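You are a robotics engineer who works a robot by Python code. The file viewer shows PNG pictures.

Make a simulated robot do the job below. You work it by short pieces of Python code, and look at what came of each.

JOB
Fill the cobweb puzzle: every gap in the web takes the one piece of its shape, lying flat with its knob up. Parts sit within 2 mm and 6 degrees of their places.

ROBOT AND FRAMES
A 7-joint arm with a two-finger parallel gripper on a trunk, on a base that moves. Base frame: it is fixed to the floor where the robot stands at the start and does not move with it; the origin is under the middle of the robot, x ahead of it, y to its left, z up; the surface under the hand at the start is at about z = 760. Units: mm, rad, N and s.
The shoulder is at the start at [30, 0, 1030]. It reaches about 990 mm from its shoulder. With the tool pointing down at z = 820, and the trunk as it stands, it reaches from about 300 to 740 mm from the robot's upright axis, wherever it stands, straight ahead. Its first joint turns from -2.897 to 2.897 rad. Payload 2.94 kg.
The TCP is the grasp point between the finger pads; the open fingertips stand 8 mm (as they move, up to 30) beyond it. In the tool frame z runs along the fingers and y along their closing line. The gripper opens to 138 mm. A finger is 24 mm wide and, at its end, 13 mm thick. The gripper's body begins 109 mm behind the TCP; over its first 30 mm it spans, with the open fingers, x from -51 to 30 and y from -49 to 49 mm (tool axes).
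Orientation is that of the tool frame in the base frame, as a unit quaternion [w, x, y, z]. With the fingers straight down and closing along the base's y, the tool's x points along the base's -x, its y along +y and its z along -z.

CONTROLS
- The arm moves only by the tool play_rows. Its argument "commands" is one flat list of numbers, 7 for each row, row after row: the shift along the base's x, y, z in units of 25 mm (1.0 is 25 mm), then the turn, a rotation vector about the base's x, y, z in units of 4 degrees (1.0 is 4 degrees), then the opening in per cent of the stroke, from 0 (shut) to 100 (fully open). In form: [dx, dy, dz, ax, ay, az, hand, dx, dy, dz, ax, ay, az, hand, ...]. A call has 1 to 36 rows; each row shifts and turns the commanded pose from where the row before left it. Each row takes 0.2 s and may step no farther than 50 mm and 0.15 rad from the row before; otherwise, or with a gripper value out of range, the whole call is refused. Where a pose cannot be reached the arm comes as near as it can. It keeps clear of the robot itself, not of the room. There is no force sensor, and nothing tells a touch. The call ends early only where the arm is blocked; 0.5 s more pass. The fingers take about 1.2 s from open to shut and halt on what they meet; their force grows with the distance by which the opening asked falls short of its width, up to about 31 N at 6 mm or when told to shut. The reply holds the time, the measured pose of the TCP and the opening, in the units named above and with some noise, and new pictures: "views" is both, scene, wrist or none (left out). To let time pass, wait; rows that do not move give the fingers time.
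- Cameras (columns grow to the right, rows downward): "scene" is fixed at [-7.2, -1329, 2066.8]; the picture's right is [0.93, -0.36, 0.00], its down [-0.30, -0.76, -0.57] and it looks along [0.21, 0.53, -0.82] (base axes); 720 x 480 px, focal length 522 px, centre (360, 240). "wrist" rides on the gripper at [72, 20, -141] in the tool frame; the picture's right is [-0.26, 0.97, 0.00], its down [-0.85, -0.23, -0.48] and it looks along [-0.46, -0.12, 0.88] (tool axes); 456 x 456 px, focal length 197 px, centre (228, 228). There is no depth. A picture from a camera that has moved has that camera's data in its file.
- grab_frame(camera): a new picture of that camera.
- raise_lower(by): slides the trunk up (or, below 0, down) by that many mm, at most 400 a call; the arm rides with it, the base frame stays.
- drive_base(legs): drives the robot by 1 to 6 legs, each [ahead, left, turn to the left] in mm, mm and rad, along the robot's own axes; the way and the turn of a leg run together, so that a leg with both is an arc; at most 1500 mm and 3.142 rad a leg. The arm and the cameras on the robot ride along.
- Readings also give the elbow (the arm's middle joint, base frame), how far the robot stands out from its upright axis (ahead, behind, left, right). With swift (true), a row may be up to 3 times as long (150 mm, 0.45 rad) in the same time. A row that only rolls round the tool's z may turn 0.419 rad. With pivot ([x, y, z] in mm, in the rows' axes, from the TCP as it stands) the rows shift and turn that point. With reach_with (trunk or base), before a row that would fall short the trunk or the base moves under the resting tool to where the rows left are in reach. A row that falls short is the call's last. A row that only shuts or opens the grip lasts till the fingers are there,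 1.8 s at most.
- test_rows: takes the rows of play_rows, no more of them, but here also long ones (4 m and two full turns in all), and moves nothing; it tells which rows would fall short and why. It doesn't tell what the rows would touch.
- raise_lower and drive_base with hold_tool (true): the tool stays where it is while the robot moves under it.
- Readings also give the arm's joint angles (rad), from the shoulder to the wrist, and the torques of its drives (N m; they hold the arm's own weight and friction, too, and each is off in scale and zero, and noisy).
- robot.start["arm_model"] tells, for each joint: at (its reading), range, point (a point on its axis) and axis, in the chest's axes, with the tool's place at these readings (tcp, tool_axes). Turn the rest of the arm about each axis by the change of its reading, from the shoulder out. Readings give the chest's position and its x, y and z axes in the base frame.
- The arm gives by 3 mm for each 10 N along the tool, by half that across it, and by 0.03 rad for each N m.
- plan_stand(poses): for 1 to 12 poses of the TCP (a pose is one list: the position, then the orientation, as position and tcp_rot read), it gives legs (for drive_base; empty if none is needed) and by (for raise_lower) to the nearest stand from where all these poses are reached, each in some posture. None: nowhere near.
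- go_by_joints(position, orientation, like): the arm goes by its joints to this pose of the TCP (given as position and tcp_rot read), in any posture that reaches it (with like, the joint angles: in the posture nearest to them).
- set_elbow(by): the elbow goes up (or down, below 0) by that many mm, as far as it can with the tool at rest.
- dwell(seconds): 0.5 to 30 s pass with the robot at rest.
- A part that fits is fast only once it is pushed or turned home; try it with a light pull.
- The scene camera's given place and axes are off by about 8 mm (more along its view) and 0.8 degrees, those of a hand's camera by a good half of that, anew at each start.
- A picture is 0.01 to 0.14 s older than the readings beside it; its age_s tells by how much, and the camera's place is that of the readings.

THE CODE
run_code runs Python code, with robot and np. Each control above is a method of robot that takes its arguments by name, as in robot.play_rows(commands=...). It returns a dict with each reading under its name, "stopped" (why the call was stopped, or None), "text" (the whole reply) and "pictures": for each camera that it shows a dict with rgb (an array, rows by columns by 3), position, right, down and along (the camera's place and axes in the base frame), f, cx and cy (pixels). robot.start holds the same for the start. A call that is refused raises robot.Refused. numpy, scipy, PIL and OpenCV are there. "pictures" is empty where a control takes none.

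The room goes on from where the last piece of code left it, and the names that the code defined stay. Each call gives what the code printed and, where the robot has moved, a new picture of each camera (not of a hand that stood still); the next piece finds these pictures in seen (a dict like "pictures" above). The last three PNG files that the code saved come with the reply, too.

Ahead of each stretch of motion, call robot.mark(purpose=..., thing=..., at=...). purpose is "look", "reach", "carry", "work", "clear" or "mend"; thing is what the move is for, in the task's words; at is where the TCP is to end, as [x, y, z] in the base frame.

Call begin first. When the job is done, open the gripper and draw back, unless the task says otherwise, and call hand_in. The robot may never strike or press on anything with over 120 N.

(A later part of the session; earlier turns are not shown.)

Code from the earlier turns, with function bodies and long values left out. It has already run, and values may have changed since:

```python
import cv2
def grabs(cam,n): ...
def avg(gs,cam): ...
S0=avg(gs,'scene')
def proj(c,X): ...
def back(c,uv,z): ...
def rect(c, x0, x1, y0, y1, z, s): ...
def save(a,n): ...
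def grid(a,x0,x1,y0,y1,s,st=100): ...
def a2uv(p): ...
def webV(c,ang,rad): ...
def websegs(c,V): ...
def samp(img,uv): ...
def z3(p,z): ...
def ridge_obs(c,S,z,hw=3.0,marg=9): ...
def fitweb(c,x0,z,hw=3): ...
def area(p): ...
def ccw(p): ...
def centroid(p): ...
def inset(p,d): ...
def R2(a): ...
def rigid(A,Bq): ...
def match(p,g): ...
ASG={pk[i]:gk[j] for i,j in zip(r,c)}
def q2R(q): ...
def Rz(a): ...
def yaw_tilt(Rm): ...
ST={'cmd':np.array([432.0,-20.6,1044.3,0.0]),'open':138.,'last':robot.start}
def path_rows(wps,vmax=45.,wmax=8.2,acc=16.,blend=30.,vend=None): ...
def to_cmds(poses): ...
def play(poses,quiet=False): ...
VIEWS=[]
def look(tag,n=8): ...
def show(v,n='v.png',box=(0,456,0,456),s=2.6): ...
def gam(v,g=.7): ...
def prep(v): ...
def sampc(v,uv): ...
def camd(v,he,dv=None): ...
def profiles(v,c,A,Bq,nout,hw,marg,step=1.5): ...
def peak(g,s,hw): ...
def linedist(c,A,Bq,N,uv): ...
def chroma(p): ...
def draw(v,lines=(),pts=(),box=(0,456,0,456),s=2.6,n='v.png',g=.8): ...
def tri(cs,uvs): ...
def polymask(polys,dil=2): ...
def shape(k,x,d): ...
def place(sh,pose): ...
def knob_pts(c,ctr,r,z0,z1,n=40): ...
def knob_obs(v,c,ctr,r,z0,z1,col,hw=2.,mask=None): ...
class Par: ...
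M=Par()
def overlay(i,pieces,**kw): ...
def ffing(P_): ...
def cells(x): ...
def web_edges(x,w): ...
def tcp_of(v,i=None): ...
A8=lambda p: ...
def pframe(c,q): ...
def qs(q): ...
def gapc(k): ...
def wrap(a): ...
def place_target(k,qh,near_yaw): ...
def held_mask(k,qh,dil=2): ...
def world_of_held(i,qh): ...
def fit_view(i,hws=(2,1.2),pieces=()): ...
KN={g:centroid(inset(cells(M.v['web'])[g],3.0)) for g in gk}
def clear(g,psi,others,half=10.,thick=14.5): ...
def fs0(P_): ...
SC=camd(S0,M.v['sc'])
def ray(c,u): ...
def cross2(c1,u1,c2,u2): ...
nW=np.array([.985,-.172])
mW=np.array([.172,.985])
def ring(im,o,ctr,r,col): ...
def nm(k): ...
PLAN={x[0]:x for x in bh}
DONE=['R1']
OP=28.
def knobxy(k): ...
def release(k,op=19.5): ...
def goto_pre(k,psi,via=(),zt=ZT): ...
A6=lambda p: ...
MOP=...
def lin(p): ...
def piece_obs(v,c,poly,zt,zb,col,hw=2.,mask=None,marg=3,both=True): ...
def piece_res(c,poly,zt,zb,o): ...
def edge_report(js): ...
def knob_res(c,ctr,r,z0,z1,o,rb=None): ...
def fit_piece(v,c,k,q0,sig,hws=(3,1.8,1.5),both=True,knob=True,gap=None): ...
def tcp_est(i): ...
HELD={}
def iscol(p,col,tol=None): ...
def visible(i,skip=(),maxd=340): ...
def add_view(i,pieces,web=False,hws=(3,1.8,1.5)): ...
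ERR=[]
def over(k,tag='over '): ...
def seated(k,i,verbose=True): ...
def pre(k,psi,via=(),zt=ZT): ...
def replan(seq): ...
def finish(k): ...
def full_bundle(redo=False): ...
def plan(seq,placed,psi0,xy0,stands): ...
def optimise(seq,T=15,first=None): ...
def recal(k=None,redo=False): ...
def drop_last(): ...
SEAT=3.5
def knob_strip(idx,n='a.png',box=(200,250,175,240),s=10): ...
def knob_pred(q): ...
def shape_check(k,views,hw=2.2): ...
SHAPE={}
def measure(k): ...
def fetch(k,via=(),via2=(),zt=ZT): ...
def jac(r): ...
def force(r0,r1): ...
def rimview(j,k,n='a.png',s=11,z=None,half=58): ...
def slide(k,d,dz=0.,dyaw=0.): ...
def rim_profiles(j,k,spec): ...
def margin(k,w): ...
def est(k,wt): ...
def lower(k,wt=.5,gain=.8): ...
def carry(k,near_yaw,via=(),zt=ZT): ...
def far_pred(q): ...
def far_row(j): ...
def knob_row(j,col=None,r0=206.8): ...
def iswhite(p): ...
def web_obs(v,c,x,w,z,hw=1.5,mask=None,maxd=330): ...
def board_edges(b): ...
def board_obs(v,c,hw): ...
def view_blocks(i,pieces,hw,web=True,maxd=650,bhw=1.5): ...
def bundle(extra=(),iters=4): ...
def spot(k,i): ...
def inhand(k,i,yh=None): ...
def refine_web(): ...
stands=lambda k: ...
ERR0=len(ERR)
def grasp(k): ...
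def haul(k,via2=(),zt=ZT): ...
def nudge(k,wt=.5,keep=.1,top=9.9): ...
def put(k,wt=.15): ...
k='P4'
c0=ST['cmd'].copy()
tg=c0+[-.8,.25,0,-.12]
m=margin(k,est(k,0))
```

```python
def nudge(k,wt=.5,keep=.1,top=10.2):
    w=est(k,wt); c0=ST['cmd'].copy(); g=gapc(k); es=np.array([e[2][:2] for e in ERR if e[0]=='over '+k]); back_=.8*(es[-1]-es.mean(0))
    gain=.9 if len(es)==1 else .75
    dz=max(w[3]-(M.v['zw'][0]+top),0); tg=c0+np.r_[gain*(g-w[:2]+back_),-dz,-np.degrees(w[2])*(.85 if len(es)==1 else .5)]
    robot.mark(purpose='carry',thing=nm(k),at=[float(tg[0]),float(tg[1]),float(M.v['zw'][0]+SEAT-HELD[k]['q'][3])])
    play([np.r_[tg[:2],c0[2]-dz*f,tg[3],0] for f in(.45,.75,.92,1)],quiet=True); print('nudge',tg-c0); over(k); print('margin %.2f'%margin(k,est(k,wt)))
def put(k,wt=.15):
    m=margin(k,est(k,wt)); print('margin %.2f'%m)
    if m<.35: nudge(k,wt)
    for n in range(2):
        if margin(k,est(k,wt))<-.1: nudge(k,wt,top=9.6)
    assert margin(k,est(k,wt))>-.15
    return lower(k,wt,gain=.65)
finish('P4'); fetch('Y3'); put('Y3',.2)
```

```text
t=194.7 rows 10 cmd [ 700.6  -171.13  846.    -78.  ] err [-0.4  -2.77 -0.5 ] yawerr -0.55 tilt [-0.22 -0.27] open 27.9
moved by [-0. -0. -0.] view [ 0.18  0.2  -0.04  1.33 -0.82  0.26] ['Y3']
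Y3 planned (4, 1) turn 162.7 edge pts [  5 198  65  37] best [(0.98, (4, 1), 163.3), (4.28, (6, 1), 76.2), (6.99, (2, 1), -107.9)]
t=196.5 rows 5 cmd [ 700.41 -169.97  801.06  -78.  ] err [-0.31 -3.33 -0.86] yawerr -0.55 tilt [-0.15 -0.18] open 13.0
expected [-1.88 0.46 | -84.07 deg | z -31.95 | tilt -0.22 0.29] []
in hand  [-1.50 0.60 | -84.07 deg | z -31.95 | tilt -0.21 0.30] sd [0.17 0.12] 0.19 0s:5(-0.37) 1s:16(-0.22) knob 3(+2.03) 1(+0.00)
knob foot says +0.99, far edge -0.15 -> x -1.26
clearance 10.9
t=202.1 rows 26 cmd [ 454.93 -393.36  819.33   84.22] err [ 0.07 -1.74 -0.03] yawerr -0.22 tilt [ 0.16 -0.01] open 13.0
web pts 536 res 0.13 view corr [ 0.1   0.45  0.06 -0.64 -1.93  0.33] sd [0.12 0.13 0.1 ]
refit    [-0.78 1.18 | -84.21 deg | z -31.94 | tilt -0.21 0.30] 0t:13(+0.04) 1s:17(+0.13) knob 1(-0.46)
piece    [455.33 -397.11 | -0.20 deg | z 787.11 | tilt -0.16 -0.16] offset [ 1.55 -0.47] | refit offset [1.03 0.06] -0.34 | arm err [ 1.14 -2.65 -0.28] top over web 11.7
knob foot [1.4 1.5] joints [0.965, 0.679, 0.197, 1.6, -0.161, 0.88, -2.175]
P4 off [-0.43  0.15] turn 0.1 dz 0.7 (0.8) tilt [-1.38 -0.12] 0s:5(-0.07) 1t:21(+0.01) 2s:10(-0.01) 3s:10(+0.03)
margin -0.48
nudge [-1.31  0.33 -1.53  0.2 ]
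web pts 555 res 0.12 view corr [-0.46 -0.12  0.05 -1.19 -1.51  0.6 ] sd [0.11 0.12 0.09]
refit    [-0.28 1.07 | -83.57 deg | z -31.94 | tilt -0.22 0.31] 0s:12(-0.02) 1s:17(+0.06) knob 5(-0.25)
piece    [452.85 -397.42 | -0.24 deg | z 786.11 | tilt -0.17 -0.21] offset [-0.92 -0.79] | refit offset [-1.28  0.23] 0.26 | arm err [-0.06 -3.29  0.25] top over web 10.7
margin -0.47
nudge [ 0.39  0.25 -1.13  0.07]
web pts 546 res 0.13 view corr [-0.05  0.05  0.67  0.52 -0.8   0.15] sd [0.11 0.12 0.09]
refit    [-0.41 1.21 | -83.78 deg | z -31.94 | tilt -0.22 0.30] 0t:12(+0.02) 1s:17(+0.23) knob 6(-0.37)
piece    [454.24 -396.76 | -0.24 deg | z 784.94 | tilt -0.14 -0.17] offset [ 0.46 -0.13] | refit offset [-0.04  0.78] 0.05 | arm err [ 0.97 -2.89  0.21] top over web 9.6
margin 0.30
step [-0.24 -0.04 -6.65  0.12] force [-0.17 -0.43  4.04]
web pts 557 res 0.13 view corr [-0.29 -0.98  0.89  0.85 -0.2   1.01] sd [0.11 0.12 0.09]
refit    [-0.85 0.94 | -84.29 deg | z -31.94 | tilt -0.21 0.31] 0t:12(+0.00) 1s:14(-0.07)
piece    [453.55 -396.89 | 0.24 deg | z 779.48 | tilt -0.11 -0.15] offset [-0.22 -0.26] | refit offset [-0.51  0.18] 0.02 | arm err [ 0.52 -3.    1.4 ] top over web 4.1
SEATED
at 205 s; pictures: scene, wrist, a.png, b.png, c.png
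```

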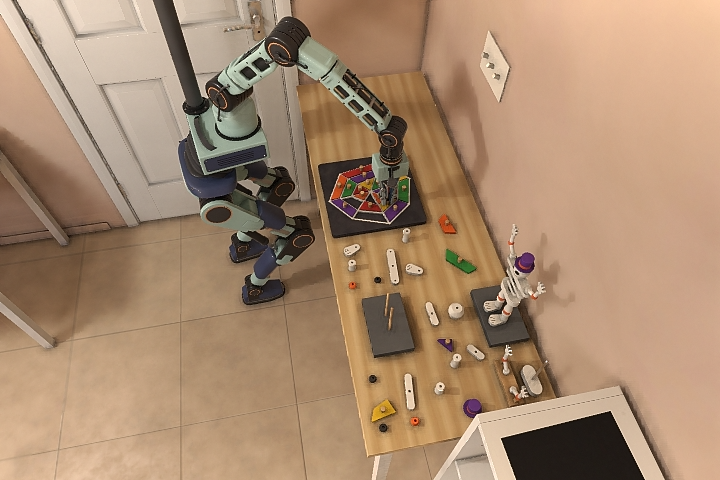

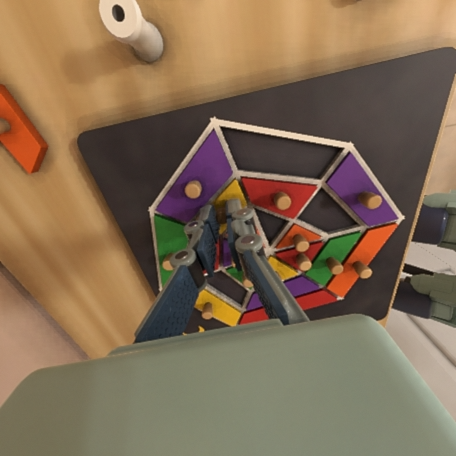

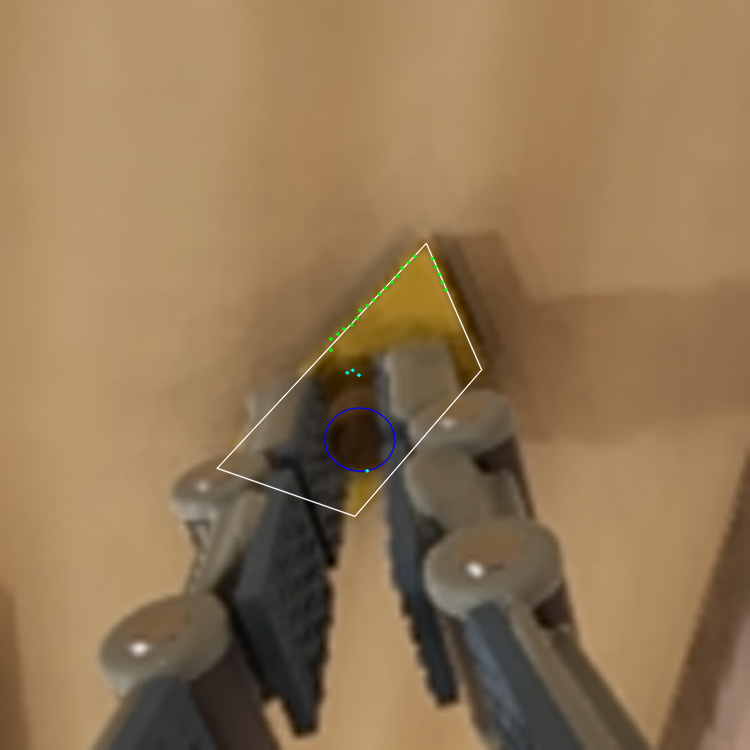

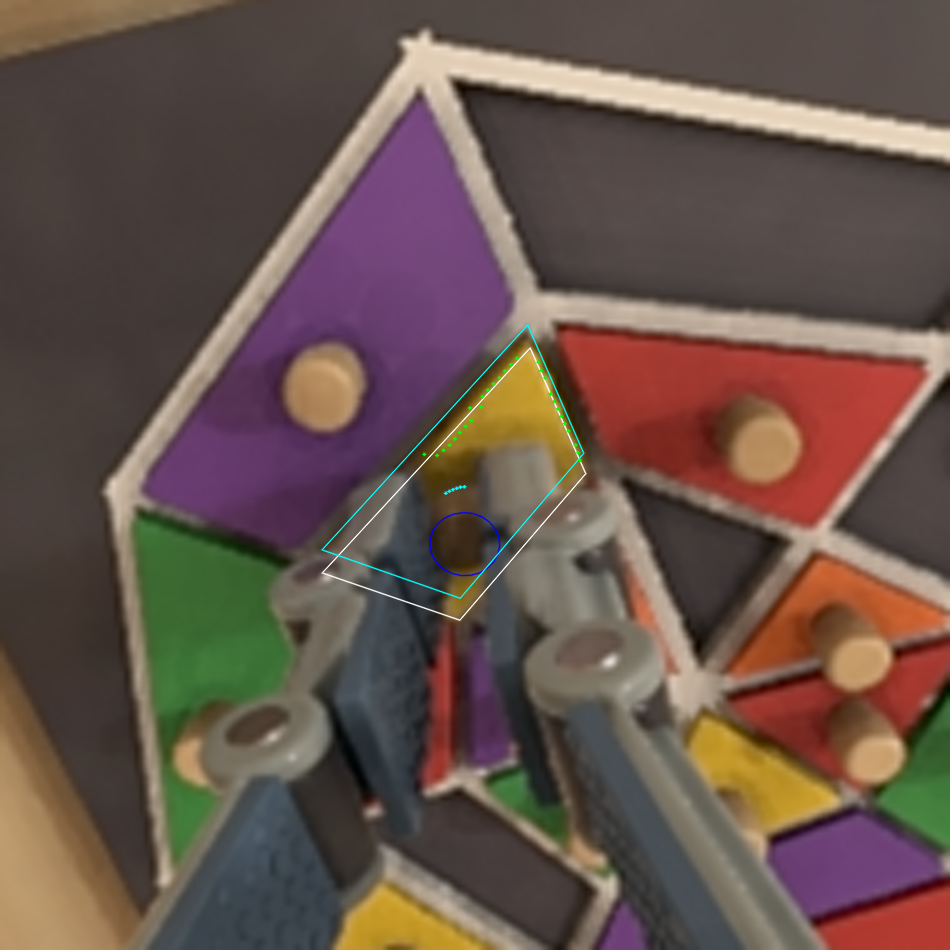

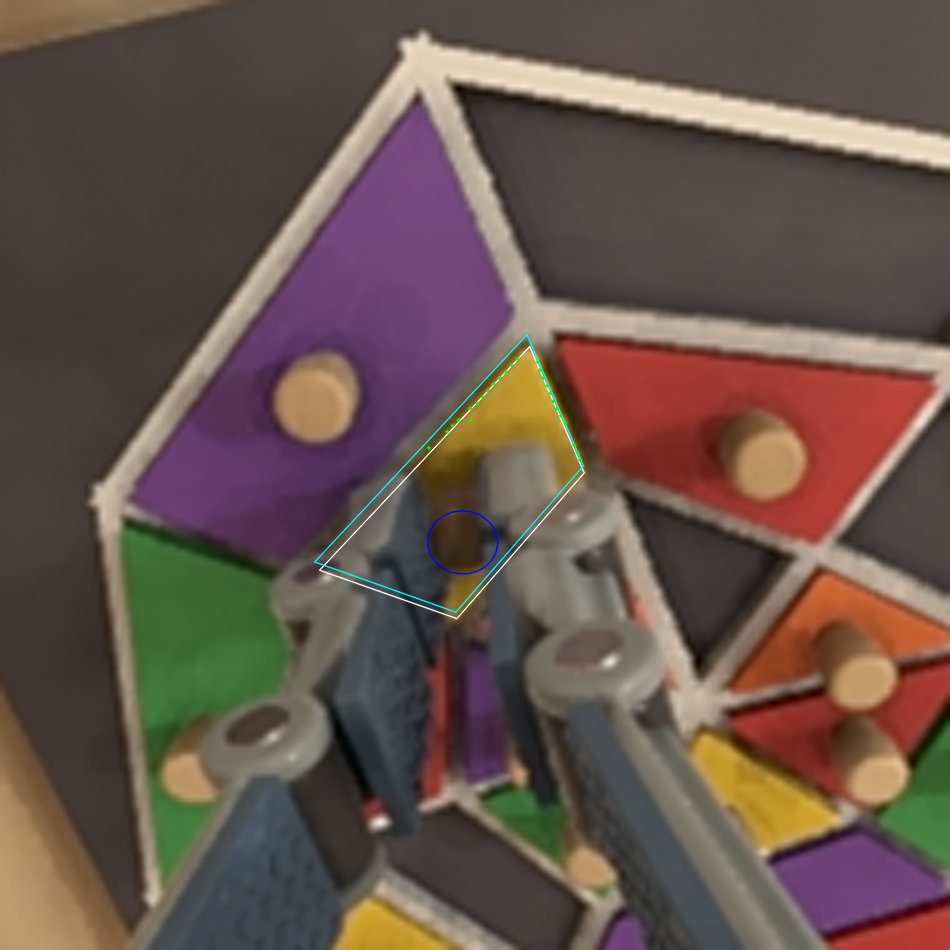

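```python
def vert(ub,ut,zb=760.):
    b=back(SC,ub,zb); zs=np.arange(zb,1300,1.); e=np.linalg.norm(proj(SC,np.stack([np.full_like(zs,b[0]),np.full_like(zs,b[1]),zs],1))-ut,axis=1); return b[:2],zs[e.argmin()],e.min().round(1)
s2=lambda p:np.array(p)/4.4+[320,220]
print('boneA',vert(s2((376,88)),s2((381,48))),'\nboneB',vert(s2((141,212)),s2((141,187))),'\nboneC',vert(s2((592,637)),s2((603,603))),'\nboneD',vert(s2((524,752)),s2((530,730))))
print('peg1',vert(s2((290,420)),s2((299,324)),775),'\npeg2',vert(s2((305,482)),s2((317,385)),775),'\nskull',vert(s2((595,412)),s2((602,387))))
feet=(back(SC,s2((770,375)),785)+back(SC,s2((795,438)),785))/2; print('feet',feet,'plate',[back(SC,s2(p),775)[:2] for p in((663,310),(750,552),(920,515))])
def sym(u1,u2):
    d1,d2=ray(SC,u1),ray(SC,u2); C=SC['position']; m=np.r_[mW,0]; n=np.r_[nW,0]
    A=np.array([[d1@n,-d2@n],[d1[2],-d2[2]],[d1@m/2,d2@m/2]]); b=np.array([0,0,(feet-C)@m]); t=np.linalg.lstsq(A,b,rcond=None)[0]; return C+t[0]*d1,C+t[1]*d2
print('hands',sym(s2((853,22)),s2((985,285))),'\nrings',sym(s2((840,103)),s2((942,338))))
for u in(s2((853,22)),s2((840,103)),s2((845,165)),s2((915,165))):
    d=ray(SC,u); print('in the figure plane',[ (SC['position']+(nn-SC['position'][:2]@nW)/(d[:2]@nW)*d).round() for nn in(700,725,750)])
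d=ray(SC,(619,386)); X=SC['position']+(815-SC['position'][:2]@nW)/(d[:2]@nW)*d; print('shelf back corner',X,'front corner',back(SC,(478,416),X[2]))
print('table leg',back(SC,(381,457),730),back(SC,(378,480),600))
save(cv2.resize(S0['rgb'][215:350,460:560],None,fx=9,fy=9,interpolation=cv2.INTER_CUBIC),'a.png')
```

```text
boneA (array([ 458.68, -537.09]), np.float64(808.0), np.float64(0.2)) 
boneB (array([ 270.24, -573.97]), np.float64(791.0), np.float64(0.1)) 
boneC (array([ 417.89, -947.82]), np.float64(811.0), np.float64(0.8)) 
boneD (array([ 349.23, -996.16]), np.float64(796.0), np.float64(0.6))
peg1 (array([ 300.68, -758.1 ]), np.float64(899.0), np.float64(0.4)) 
peg2 (array([ 293.07, -800.25]), np.float64(904.0), np.float64(0.2)) 
skull (array([ 487.54, -814.97]), np.float64(794.0), np.float64(0.4))
feet [ 589.48 -862.73  785.  ] plate [array([ 556.28, -771.07]), array([ 526.89, -938.15]), array([ 636.15, -953.86])]
hands (array([ 604.05, -779.9 , 1077.53]), array([ 580.24, -946.61, 1080.23])) 
rings (array([ 609.94, -789.15, 1009.54]), array([ 583.61, -938.85, 1009.44]))
in the figure plane [array([ 569., -811., 1134.]), array([ 599., -784., 1086.]), array([ 629., -757., 1037.])]
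in the figure plane [array([ 566., -827., 1085.]), array([ 596., -801., 1033.]), array([ 626., -775.,  982.])]
in the figure plane [array([ 562., -851., 1061.]), array([ 592., -826., 1009.]), array([ 622., -801.,  956.])]
in the figure plane [array([ 554., -896., 1132.]), array([ 583., -874., 1083.]), array([ 613., -851., 1034.])]
shelf back corner [  620.01 -1187.75  1037.32] front corner [  322.87 -1138.69  1037.32]
table leg [  153.67 -1085.07   730.  ] [  140.67 -1110.96   600.  ]
at 205 s; pictures: a.png
```

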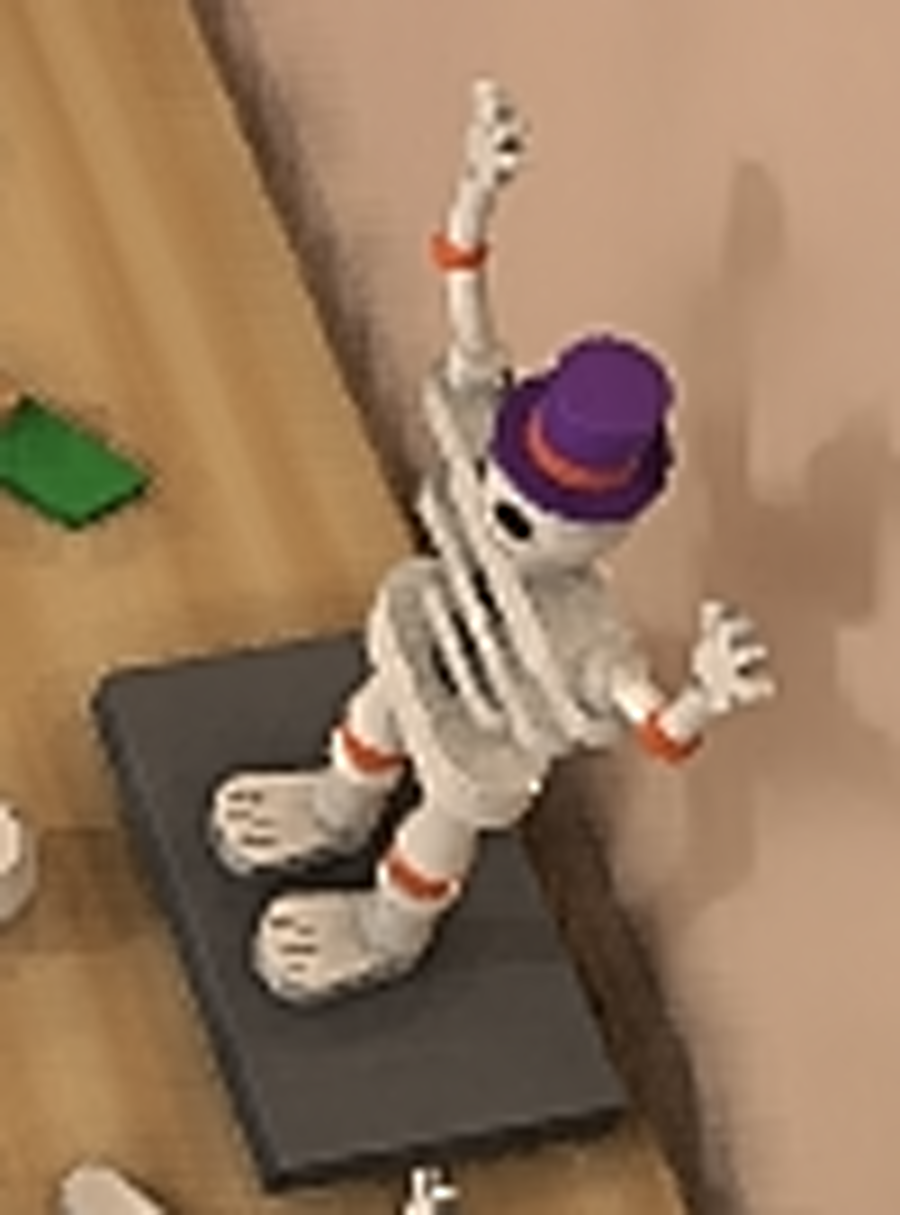

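```python
from PIL import Image
g=robot.grab_frame(camera='scene'); im=g['pictures']['scene']['rgb']
Image.fromarray(im).resize((1440,960),Image.LANCZOS).save('a.png')
```

```text
at 205 s; pictures: a.png
```

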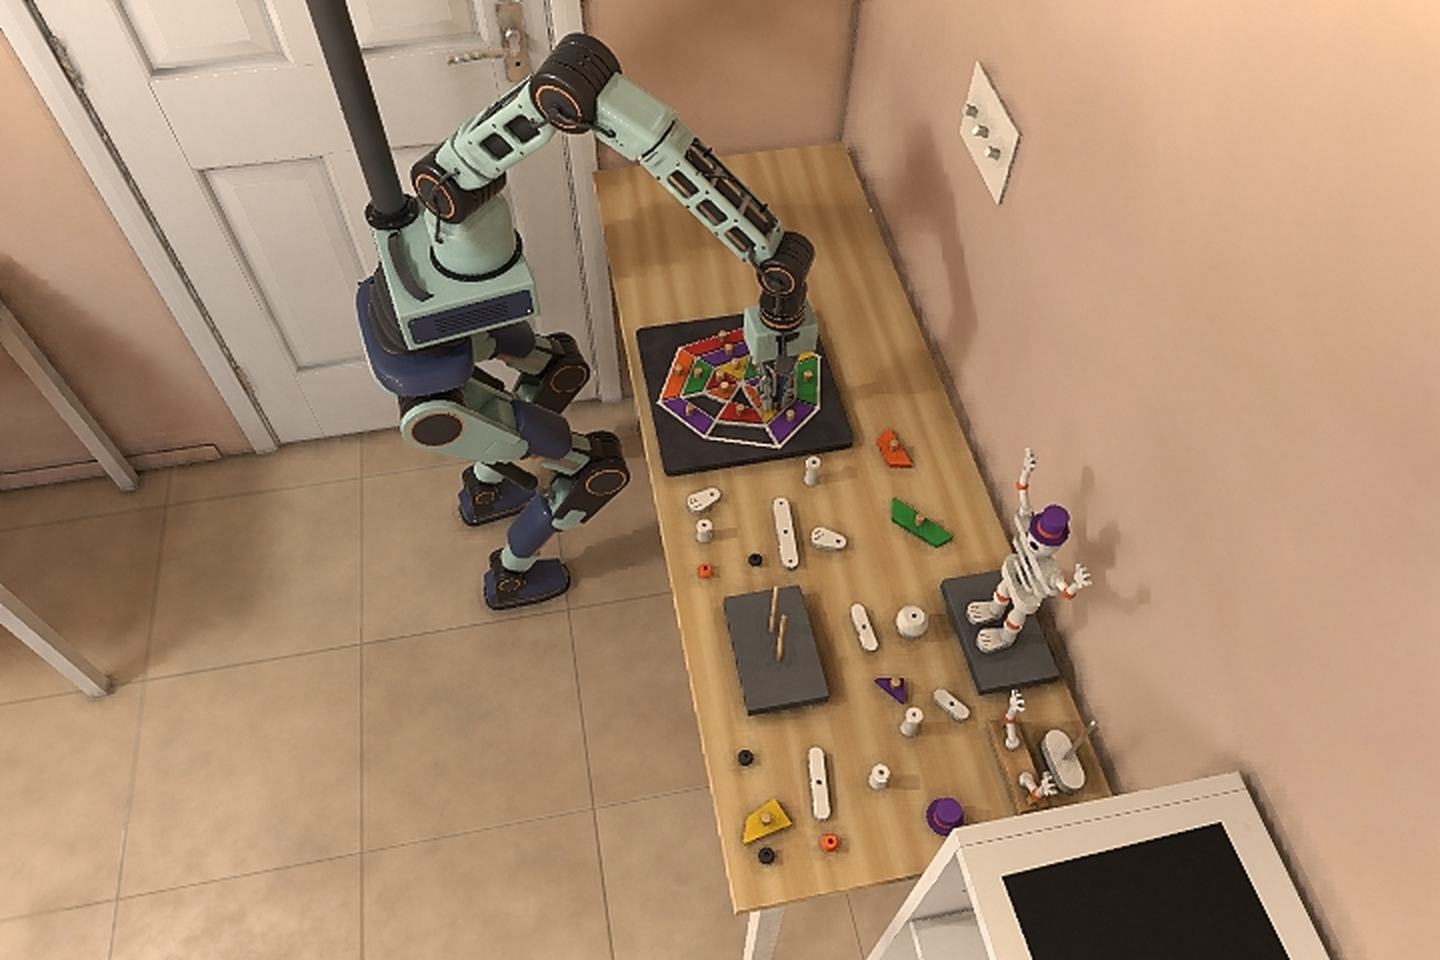

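```python
import itertools
placed0=[ASG[d] for d in DONE]+[ASG['Y3']]
rest=['O4','G4','P5','Y4']
for k in rest:
    oth=placed0
    print(k,ASG[k],KN[ASG[k]],'turn %.1f'%wrap(-np.degrees(M.v['p'+k][2])))
    print('  alone',[ (a,round(clear(ASG[k],a,oth,half=9.5))) for a in range(0,180,10)])
    oth=placed0+[ASG[j] for j in rest if j!=k]
    print('  last ',[ (a,round(clear(ASG[k],a,oth,half=9.5))) for a in range(0,180,10)])
def plan2(seq,placed,psi0,xy0,b,ok):
    grid_=np.arange(-200,200,4.); placed=list(placed); best={psi0:(0,[])}; xy=np.array(xy0); b=np.array(b)
    for k in seq:
        g=ASG[k]; pp=M.v['p'+k]; turn=wrap(-np.degrees(pp[2]))
        azg=np.degrees(np.arctan2(*(pp[:2]-b)[::-1])); azp=np.degrees(np.arctan2(*(KN[g]-b)[::-1])); new={}
        d1=np.linalg.norm(pp[:2]-xy)/45; d2=np.linalg.norm(pp[:2]-KN[g])/45
        bp=np.array(list(best)); bc=np.array([best[p][0] for p in best])
        for tn in {turn,turn-360*np.sign(turn)} if abs(turn)>140 else {turn}:
          for pe in grid_:
            pg=pe-tn
            if abs(pg-azg)>158 or abs(pe-azp)>158 or not ok(k,pg): continue
            cl=clear(g,pe,placed,half=9.5); cost=3*max(0,7-cl)**1.5+max(d2,abs(tn)/8.2)+.02*abs(tn)+.004*(abs(pg-azg)+abs(pe-azp))+.1*(max(0,abs(pg-azg)-130)+max(0,abs(pe-azp)-130))
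            cc=bc+np.maximum(d1,abs(pg-bp)/8.2)+.02*abs(pg-bp); j=np.argmin(cc)
            if pe not in new or new[pe][0]>cc[j]+cost: new[pe]=(cc[j]+cost,best[bp[j]][1]+[(k,round(pg),float(pe),round(float(cl),1))])
        best=new; placed.append(g); xy=KN[g]
    return min(best.values(),key=lambda t:t[0])
def okyaw(k,pg):
    ca=pg+164
    if k=='G4': return abs(wrap(ca+75))>65 and abs(wrap(ca+10))>35
    if k=='O4': return abs(wrap(ca+10))>35
    if k=='P5': return abs(wrap(ca-5))>60
    if k=='Y4': return abs(wrap(ca+50))>50
    return True
res=sorted((plan2(s,placed0,84.6,(394,-913),(-5,-520),okyaw) for s in itertools.permutations(rest)),key=lambda t:t[0])
for r in res[:8]: print('%.1f'%r[0],r[1])
```

```text
O4 (2, 1) [ 487.72 -295.85] turn 25.8
  alone [(0, 13), (10, 15), (20, 16), (30, 16), (40, 15), (50, 13), (60, 10), (70, 6), (80, 3), (90, 2), (100, 4), (110, 5), (120, 5), (130, 4), (140, 2), (150, 3), (160, 6), (170, 10)]
  last  [(0, 13), (10, 15), (20, 16), (30, 16), (40, 15), (50, 13), (60, 10), (70, 6), (80, 3), (90, 2), (100, 4), (110, 5), (120, 5), (130, 4), (140, 2), (150, 3), (160, 6), (170, 10)]
G4 (5, 2) [ 387.19 -425.65] turn -148.9
  alone [(0, 4), (10, 3), (20, 4), (30, 8), (40, 12), (50, 14), (60, 16), (70, 17), (80, 17), (90, 16), (100, 13), (110, 10), (120, 6), (130, 3), (140, 3), (150, 5), (160, 6), (170, 5)]
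  last  [(0, 4), (10, 3), (20, 4), (30, 8), (40, 12), (50, 14), (60, 16), (70, 17), (80, 17), (90, 16), (100, 13), (110, 10), (120, 6), (130, 3), (140, 3), (150, 5), (160, 6), (170, 5)]
P5 (5, 0) [ 412.85 -361.27] turn 153.9
  alone [(0, 1), (10, -1), (20, -2), (30, -1), (40, -1), (50, -5), (60, -6), (70, -4), (80, -4), (90, -4), (100, -5), (110, -6), (120, -2), (130, 1), (140, 3), (150, 4), (160, 4), (170, 2)]
  last  [(0, 1), (10, -1), (20, -2), (30, -1), (40, -1), (50, -5), (60, -6), (70, -4), (80, -4), (90, -4), (100, -5), (110, -6), (120, -2), (130, 1), (140, 3), (150, 4), (160, 4), (170, 2)]
Y4 (6, 1) [ 356.71 -352.43] turn -60.7
  alone [(0, 15), (10, 16), (20, 16), (30, 16), (40, 14), (50, 11), (60, 8), (70, 4), (80, 2), (90, 3), (100, 5), (110, 5), (120, 4), (130, 3), (140, 2), (150, 5), (160, 9), (170, 12)]
  last  [(0, 15), (10, 16), (20, 16), (30, 16), (40, 14), (50, 11), (60, 8), (70, 4), (80, 2), (90, 3), (100, 5), (110, 5), (120, 4), (130, 3), (140, 2), (150, 5), (160, 9), (170, 12)]
118.6 [('Y4', 61, 0.0, 14.6), ('O4', 2, 28.0, 16.4), ('G4', 53, -96.0, 16.5), ('P5', -2, 152.0, 3.8)]
120.6 [('Y4', 61, 0.0, 14.6), ('G4', 53, -96.0, 16.5), ('O4', -42, -16.0, 7.7), ('P5', -2, 152.0, 3.8)]
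121.3 [('Y4', 61, 0.0, 14.6), ('G4', 53, -96.0, 16.5), ('P5', -2, 152.0, 3.8), ('O4', 138, 164.0, 7.7)]
123.6 [('Y4', 61, 0.0, 14.6), ('P5', -2, 152.0, 3.8), ('G4', 53, -96.0, 16.5), ('O4', -42, -16.0, 7.7)]
124.0 [('Y4', 61, 0.0, 14.6), ('O4', -2, 24.0, 16.4), ('P5', -2, 152.0, 3.8), ('G4', 53, -96.0, 16.5)]
126.1 [('Y4', 61, 0.0, 14.6), ('P5', -2, 152.0, 3.8), ('O4', 138, 164.0, 7.7), ('G4', 53, -96.0, 16.5)]
128.3 [('G4', 53, -96.0, 16.5), ('P5', -2, 152.0, 3.8), ('Y4', 61, 0.0, 14.6), ('O4', -2, 24.0, 16.4)]
128.5 [('P5', -2, 152.0, 3.8), ('Y4', 61, 0.0, 14.6), ('O4', 2, 28.0, 16.4), ('G4', 33, -116.0, 16.8)]
at 205 s; pictures: none, as the robot has not moved
```

```python
for t in res[0][1]: PLAN[t[0]]=t
finish('Y3')
c0=ST['cmd'].copy()
robot.mark(purpose='clear',thing=nm('Y3'),at=[float(c0[0]),float(c0[1]),885.])
r=play(path_rows([(c0[0],c0[1],850,c0[3],20.5),(c0[0],c0[1],885,c0[3],OP)]))
v=look('up Y3',8); i=len(VIEWS)-1; v['mask']=MOP; v['filled']=[ASG[d] for d in DONE]
M.add('v%d'%i,np.zeros(6),[1,1,.5,1.5,1.5,2.5]); add_view(i,[],web=True)
seated('Y3',i); seated('P4',i)
Image.fromarray(np.clip(v['rgb'],0,255).astype(np.uint8)).resize((912,912),Image.LANCZOS).save('a.png')
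for p in [(65,244),(50,346)]: print(back(SC,np.array([p],float),0.))
```

```text
t=207.0 rows 5 cmd [ 453.77 -392.82  885.     84.61] err [-0.37 -2.68 -0.3 ] yawerr -0.04 tilt [0. 0.] open 27.1
Y3 off [-0.74  0.45] turn -0.2 dz -0.3 (1.0) tilt [ 3.08 -1.44] 0t:10(+0.06) 1s:26(-0.11) 2t:11(+0.01) 3t:12(-0.05) knob 12(-0.30) 22(-0.17)
P4 off [-0.29  0.1 ] turn 0.0 dz 1.2 (1.2) tilt [0.37 0.39] 0s:2(-0.03) 1t:8(-0.02) 2s:8(+0.07) 3s:3(+0.04)
[[-800.76  473.4     0.  ]]
[[-890.86  -46.97    0.  ]]
at 207 s; pictures: scene, wrist, a.png
```

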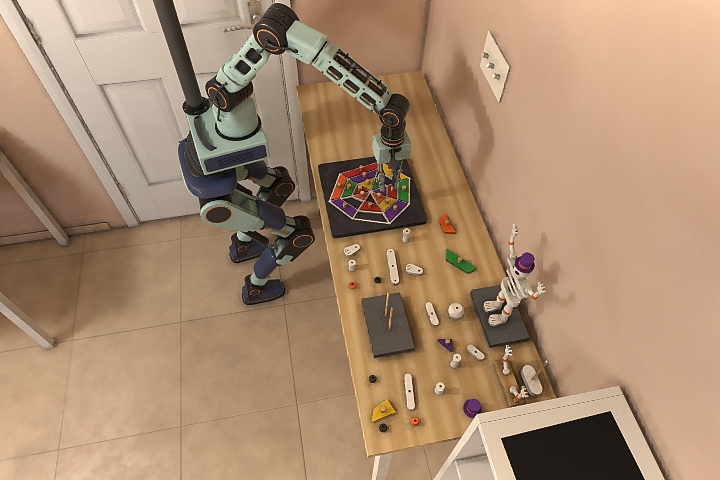

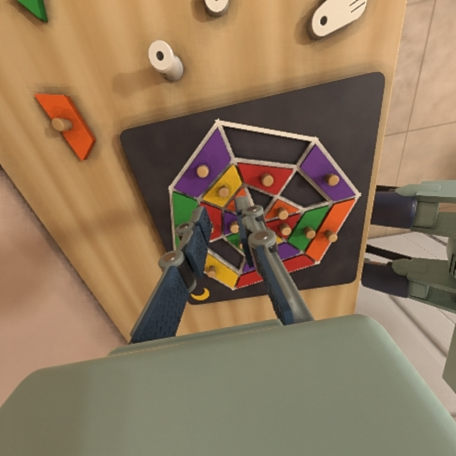

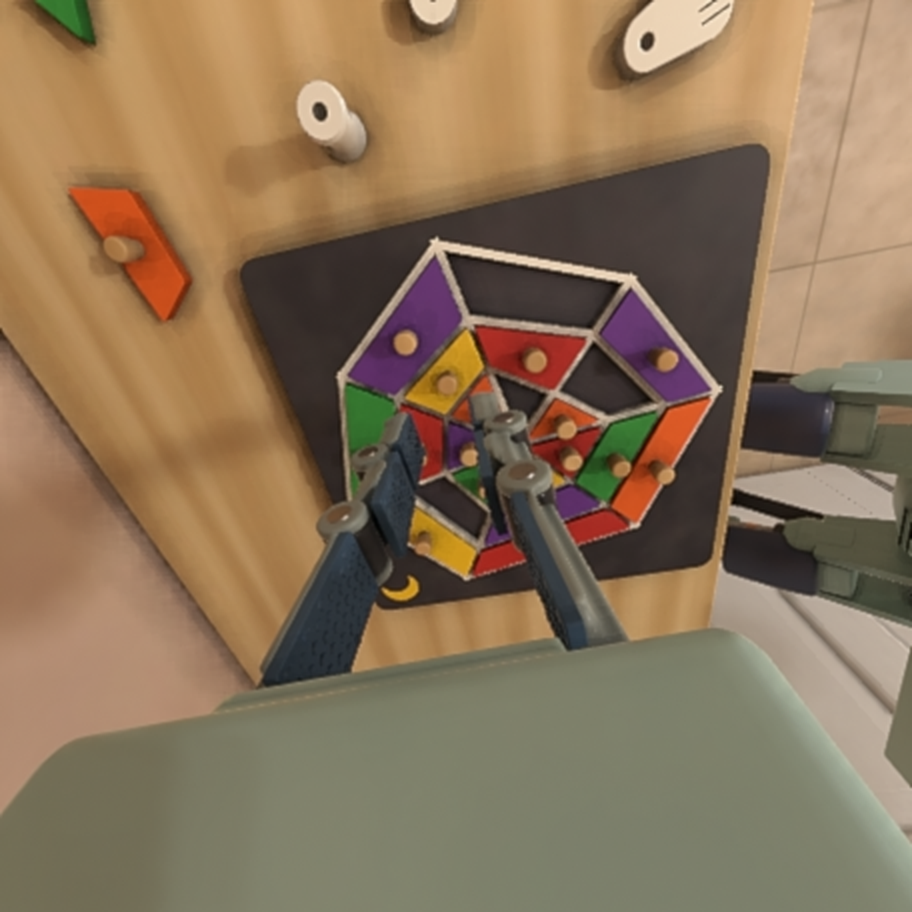

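```python
xy=knobxy('Y4'); robot.mark(purpose='reach',thing=nm('Y4'),at=[float(xy[0]),float(xy[1]),801.])
r=robot.drive_base(legs=[[-88,-520,0]]); print(r['text'])
ST['last']={k:x for k,x in r.items()}
y,t=yaw_tilt(q2R(r['tcp_rot'])); print(np.degrees(y),np.degrees(t))
```

```text
clock: 212.0
position: [361.9, -909.1, 884.5]
tcp_rot: [0.0, -0.67, 0.742, 0.0]
opening: 27.1
joint angles: [0.983, 0.579, 0.218, 1.559, -0.14, 1.019, -2.199]
joint torques: [-0.65, -16.45, 0.15, -7.45, -0.14, -0.07, 0.21]
elbow: [128.5, -695.8, 1314.4]
trunk travel left (down, up): [-250.0, 204.0]
robot x, y, heading: [-31.0, -511.6, 0.001]
stands out: [446.0, 283.0, 283.0, 491.0]
chest position: [-31.0, -510.5, 1029.9]
chest axes: [[1.0, -0.006, -0.0001], [0.006, 1.0, -0.0002], [0.0001, 0.0002, 1.0]]
84.16186083180256 [0. 0. 0.]
at 212 s; pictures: scene, wrist
```

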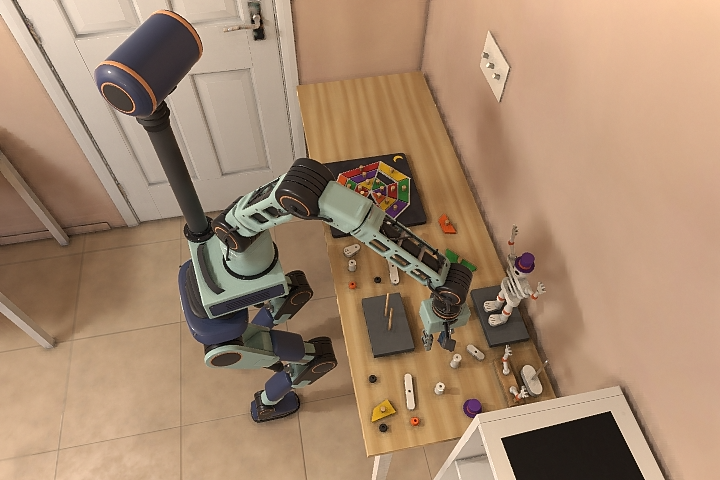

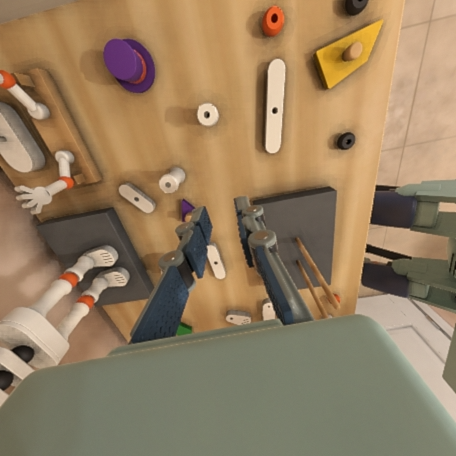

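```python
v=look('after drive 2',10); i=len(VIEWS)-1; v['mask']=MOP; v['filled']=[ASG[d] for d in DONE]
p,yw=tcp_est(i); print(p,np.degrees(yw),v['spread'])
ST['cmd']=np.r_[p[:2],885.,np.degrees(yw)]
ERR0=len(ERR); ERR.append(('over x',None,np.array([0,-1.,0])))
M.add('v%d'%i,np.zeros(6),[1,1,.5,1.5,1.5,2.5])
print(M.v['pY4']); spot('Y4',i); print(SHAPE['Y4'],M.v['pY4'])
c=camd(v,M.v['he'])
from PIL import ImageDraw
im=Image.fromarray(np.clip(v['rgb'],0,255).astype(np.uint8)).resize((1368,1368),Image.LANCZOS); d=ImageDraw.Draw(im)
for P in [(*M.v['pP5'][:2],784),(418,-948,811),(349,-996,796),(301,-758,904),(293,-800,904),(*M.v['pY4'][:2],784),(178,-1030,775),(200,-912,775)]:
    u=proj(c,np.array([P],float))[0]*3; d.ellipse([u[0]-4,u[1]-4,u[0]+4,u[1]+4],outline=(0,255,255),width=2)
im.save('a.png')
```

```text
[ 361.73 -908.82  885.34] 84.05174069205606 [0. 0. 0.]
[ 195.06 -992.43    1.06]
Y4 [191.47 -991.06 | 61.56 deg | z 768.20 | tilt -0.00 0.00] [-3.59  1.37  0.01] 0t:24(+0.02) 1t:44(+0.08) 2s:1(-0.09) 3t:26(+0.12) knob 9(+0.03) 21(-0.19)
Y4 planned (6, 1) turn -61.6 edge pts [25 44  1 26] best [(0.14, (6, 1), -61.5), (7.4, (2, 1), 114.4), (13.61, (6, 1), 118.6)]
True [ 191.47 -991.06    1.07]
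at 212 s; pictures: a.png
```

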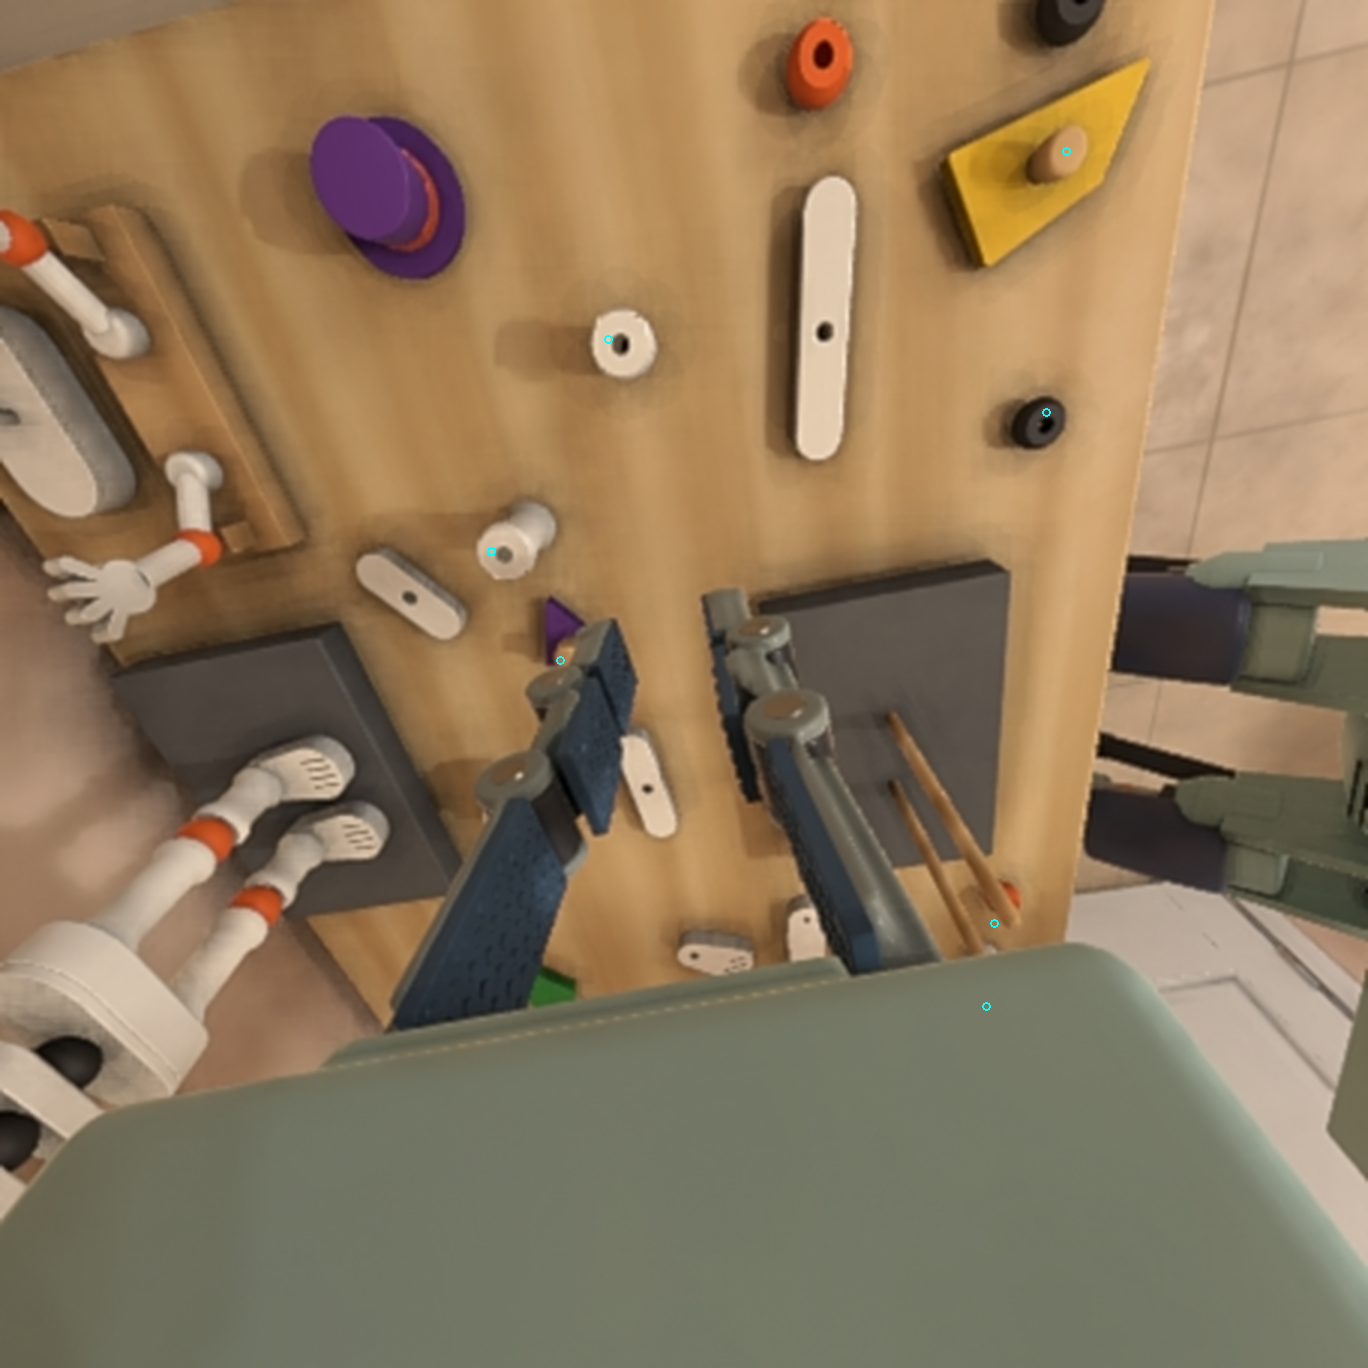

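```python
M.v['pP5'][:2]+=[-3.6,1.4]
pre('Y4',61.5)
```

```text
t=213.9 rows 7 cmd [ 191.47 -991.06  846.     61.5 ] err [-0.37 -1.14  1.2 ] yawerr 0.09 tilt [-0.06  0.1 ] open 27.1
moved by [ 0.58 -1.41  0.  ] view [ 0.    0.    0.2  -0.01  0.07 -0.  ] ['Y4']
Y4 planned (6, 1) turn -61.6 edge pts [15 30  6  8] best [(0.47, (6, 1), -61.3), (7.6, (2, 1), 114.6), (13.36, (6, 1), 118.9)]
at 214 s; pictures: scene, wrist, p.png
```

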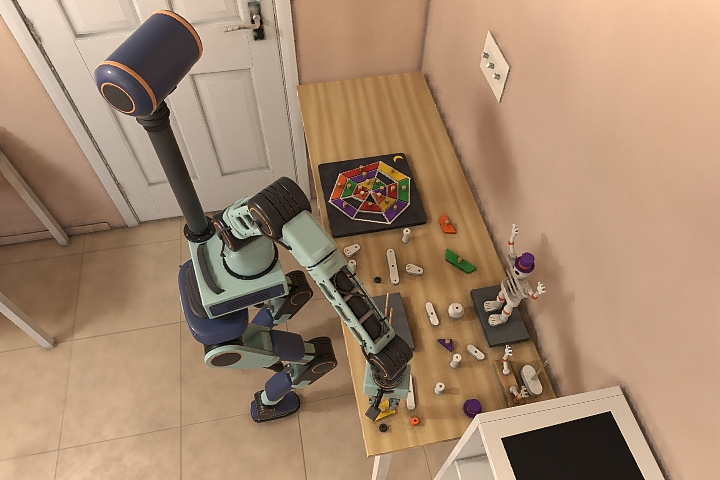

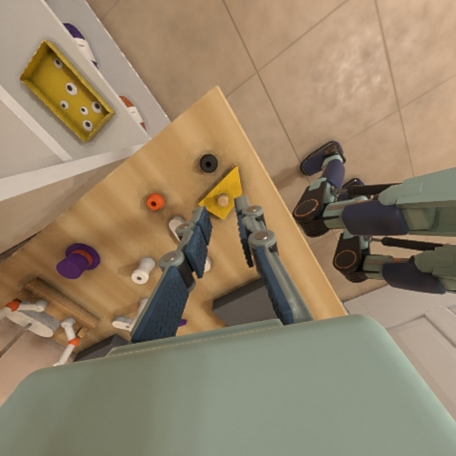

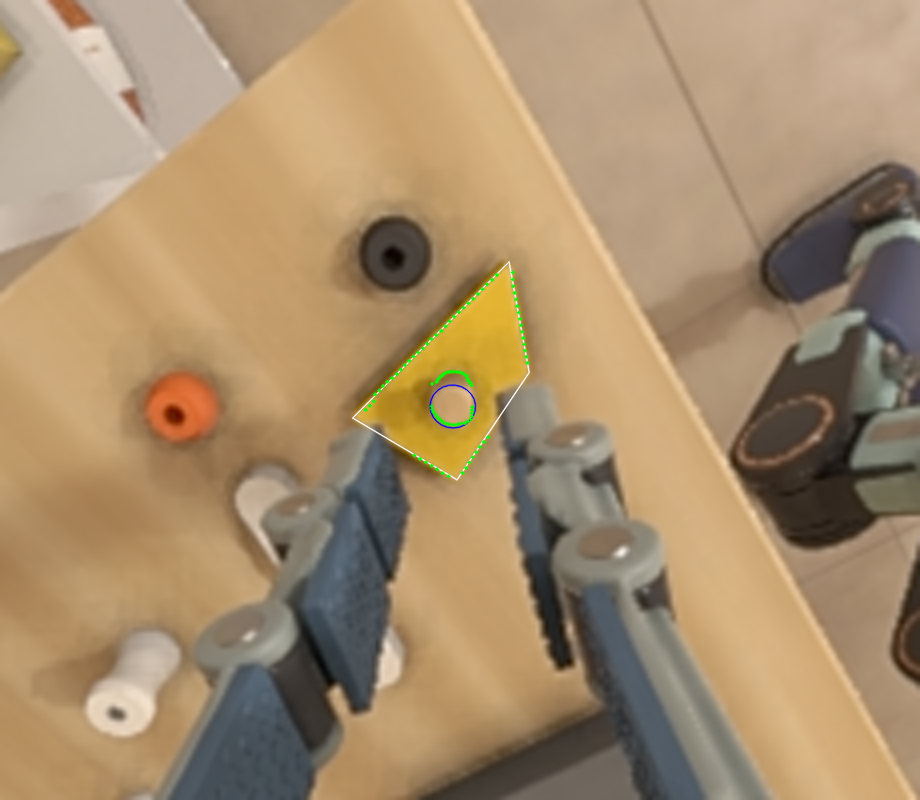

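```python
def test(wps):
    rows=path_rows(wps); t=robot.test_rows(commands=to_cmds(rows)); print(len(rows),t['text'][:600]); return t
via=[(212,-870,962,52,0),(258,-700,962,34,0)]
xy=gapc('Y4')
t=test(via+[(*xy,852,0,0),(*xy,818,0,0)])
```

```text
20 every row is in reach
at 214 s; pictures: scene, wrist
```

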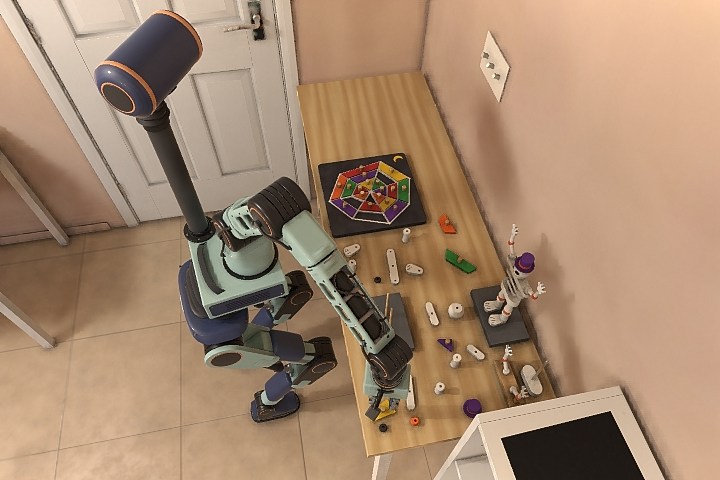

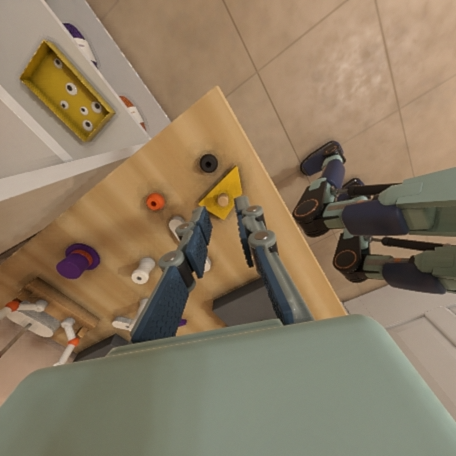

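```python
haul('Y4',via)
```

```text
t=215.7 rows 5 cmd [ 192.59 -991.97  800.13   61.5 ] err [-0.69  0.27  1.07] yawerr 0.09 tilt [-0.22  0.14] open 12.6
expected [-0.04 -0.05 | 0.05 deg | z -32.97 | tilt 0.18 -0.18] []
in hand  [0.81 0.94 | -0.13 deg | z -32.96 | tilt 0.19 -0.17] sd [0.16 0.09] 0.18 0t:14(+0.07) 1s:21(-0.15) knob 1(-1.32)
knob foot says +1.25, far edge -0.17 -> x 1.12
clearance 14.6
t=220.6 rows 23 cmd [ 355.61 -352.43  820.35    0.28] err [-0.21  0.33 -0.55] yawerr 0.06 tilt [0. 0.] open 12.6
web pts 351 res 0.13 view corr [ 0.84 -0.96 -0.06 -0.08  0.68  1.41] sd [0.11 0.12 0.07]
refit    [0.58 0.83 | 0.36 deg | z -32.96 | tilt 0.18 -0.18] 0t:14(-0.02) 1s:21(+0.08) knob 2(-0.28) 1(+0.28)
piece    [356.27 -352.73 | 0.11 deg | z 787.82 | tilt 0.21 -0.21] offset [-0.46 -0.24] | refit offset [-1.   -0.35] 0.60 | arm err [-0.49 -1.26  0.44] top over web 12.4
knob foot [1.58 1.16] joints [0.127, 0.422, 0.635, 2.162, -0.4, 0.672, 0.771]
at 221 s; pictures: scene, wrist, a.png, b.png
```

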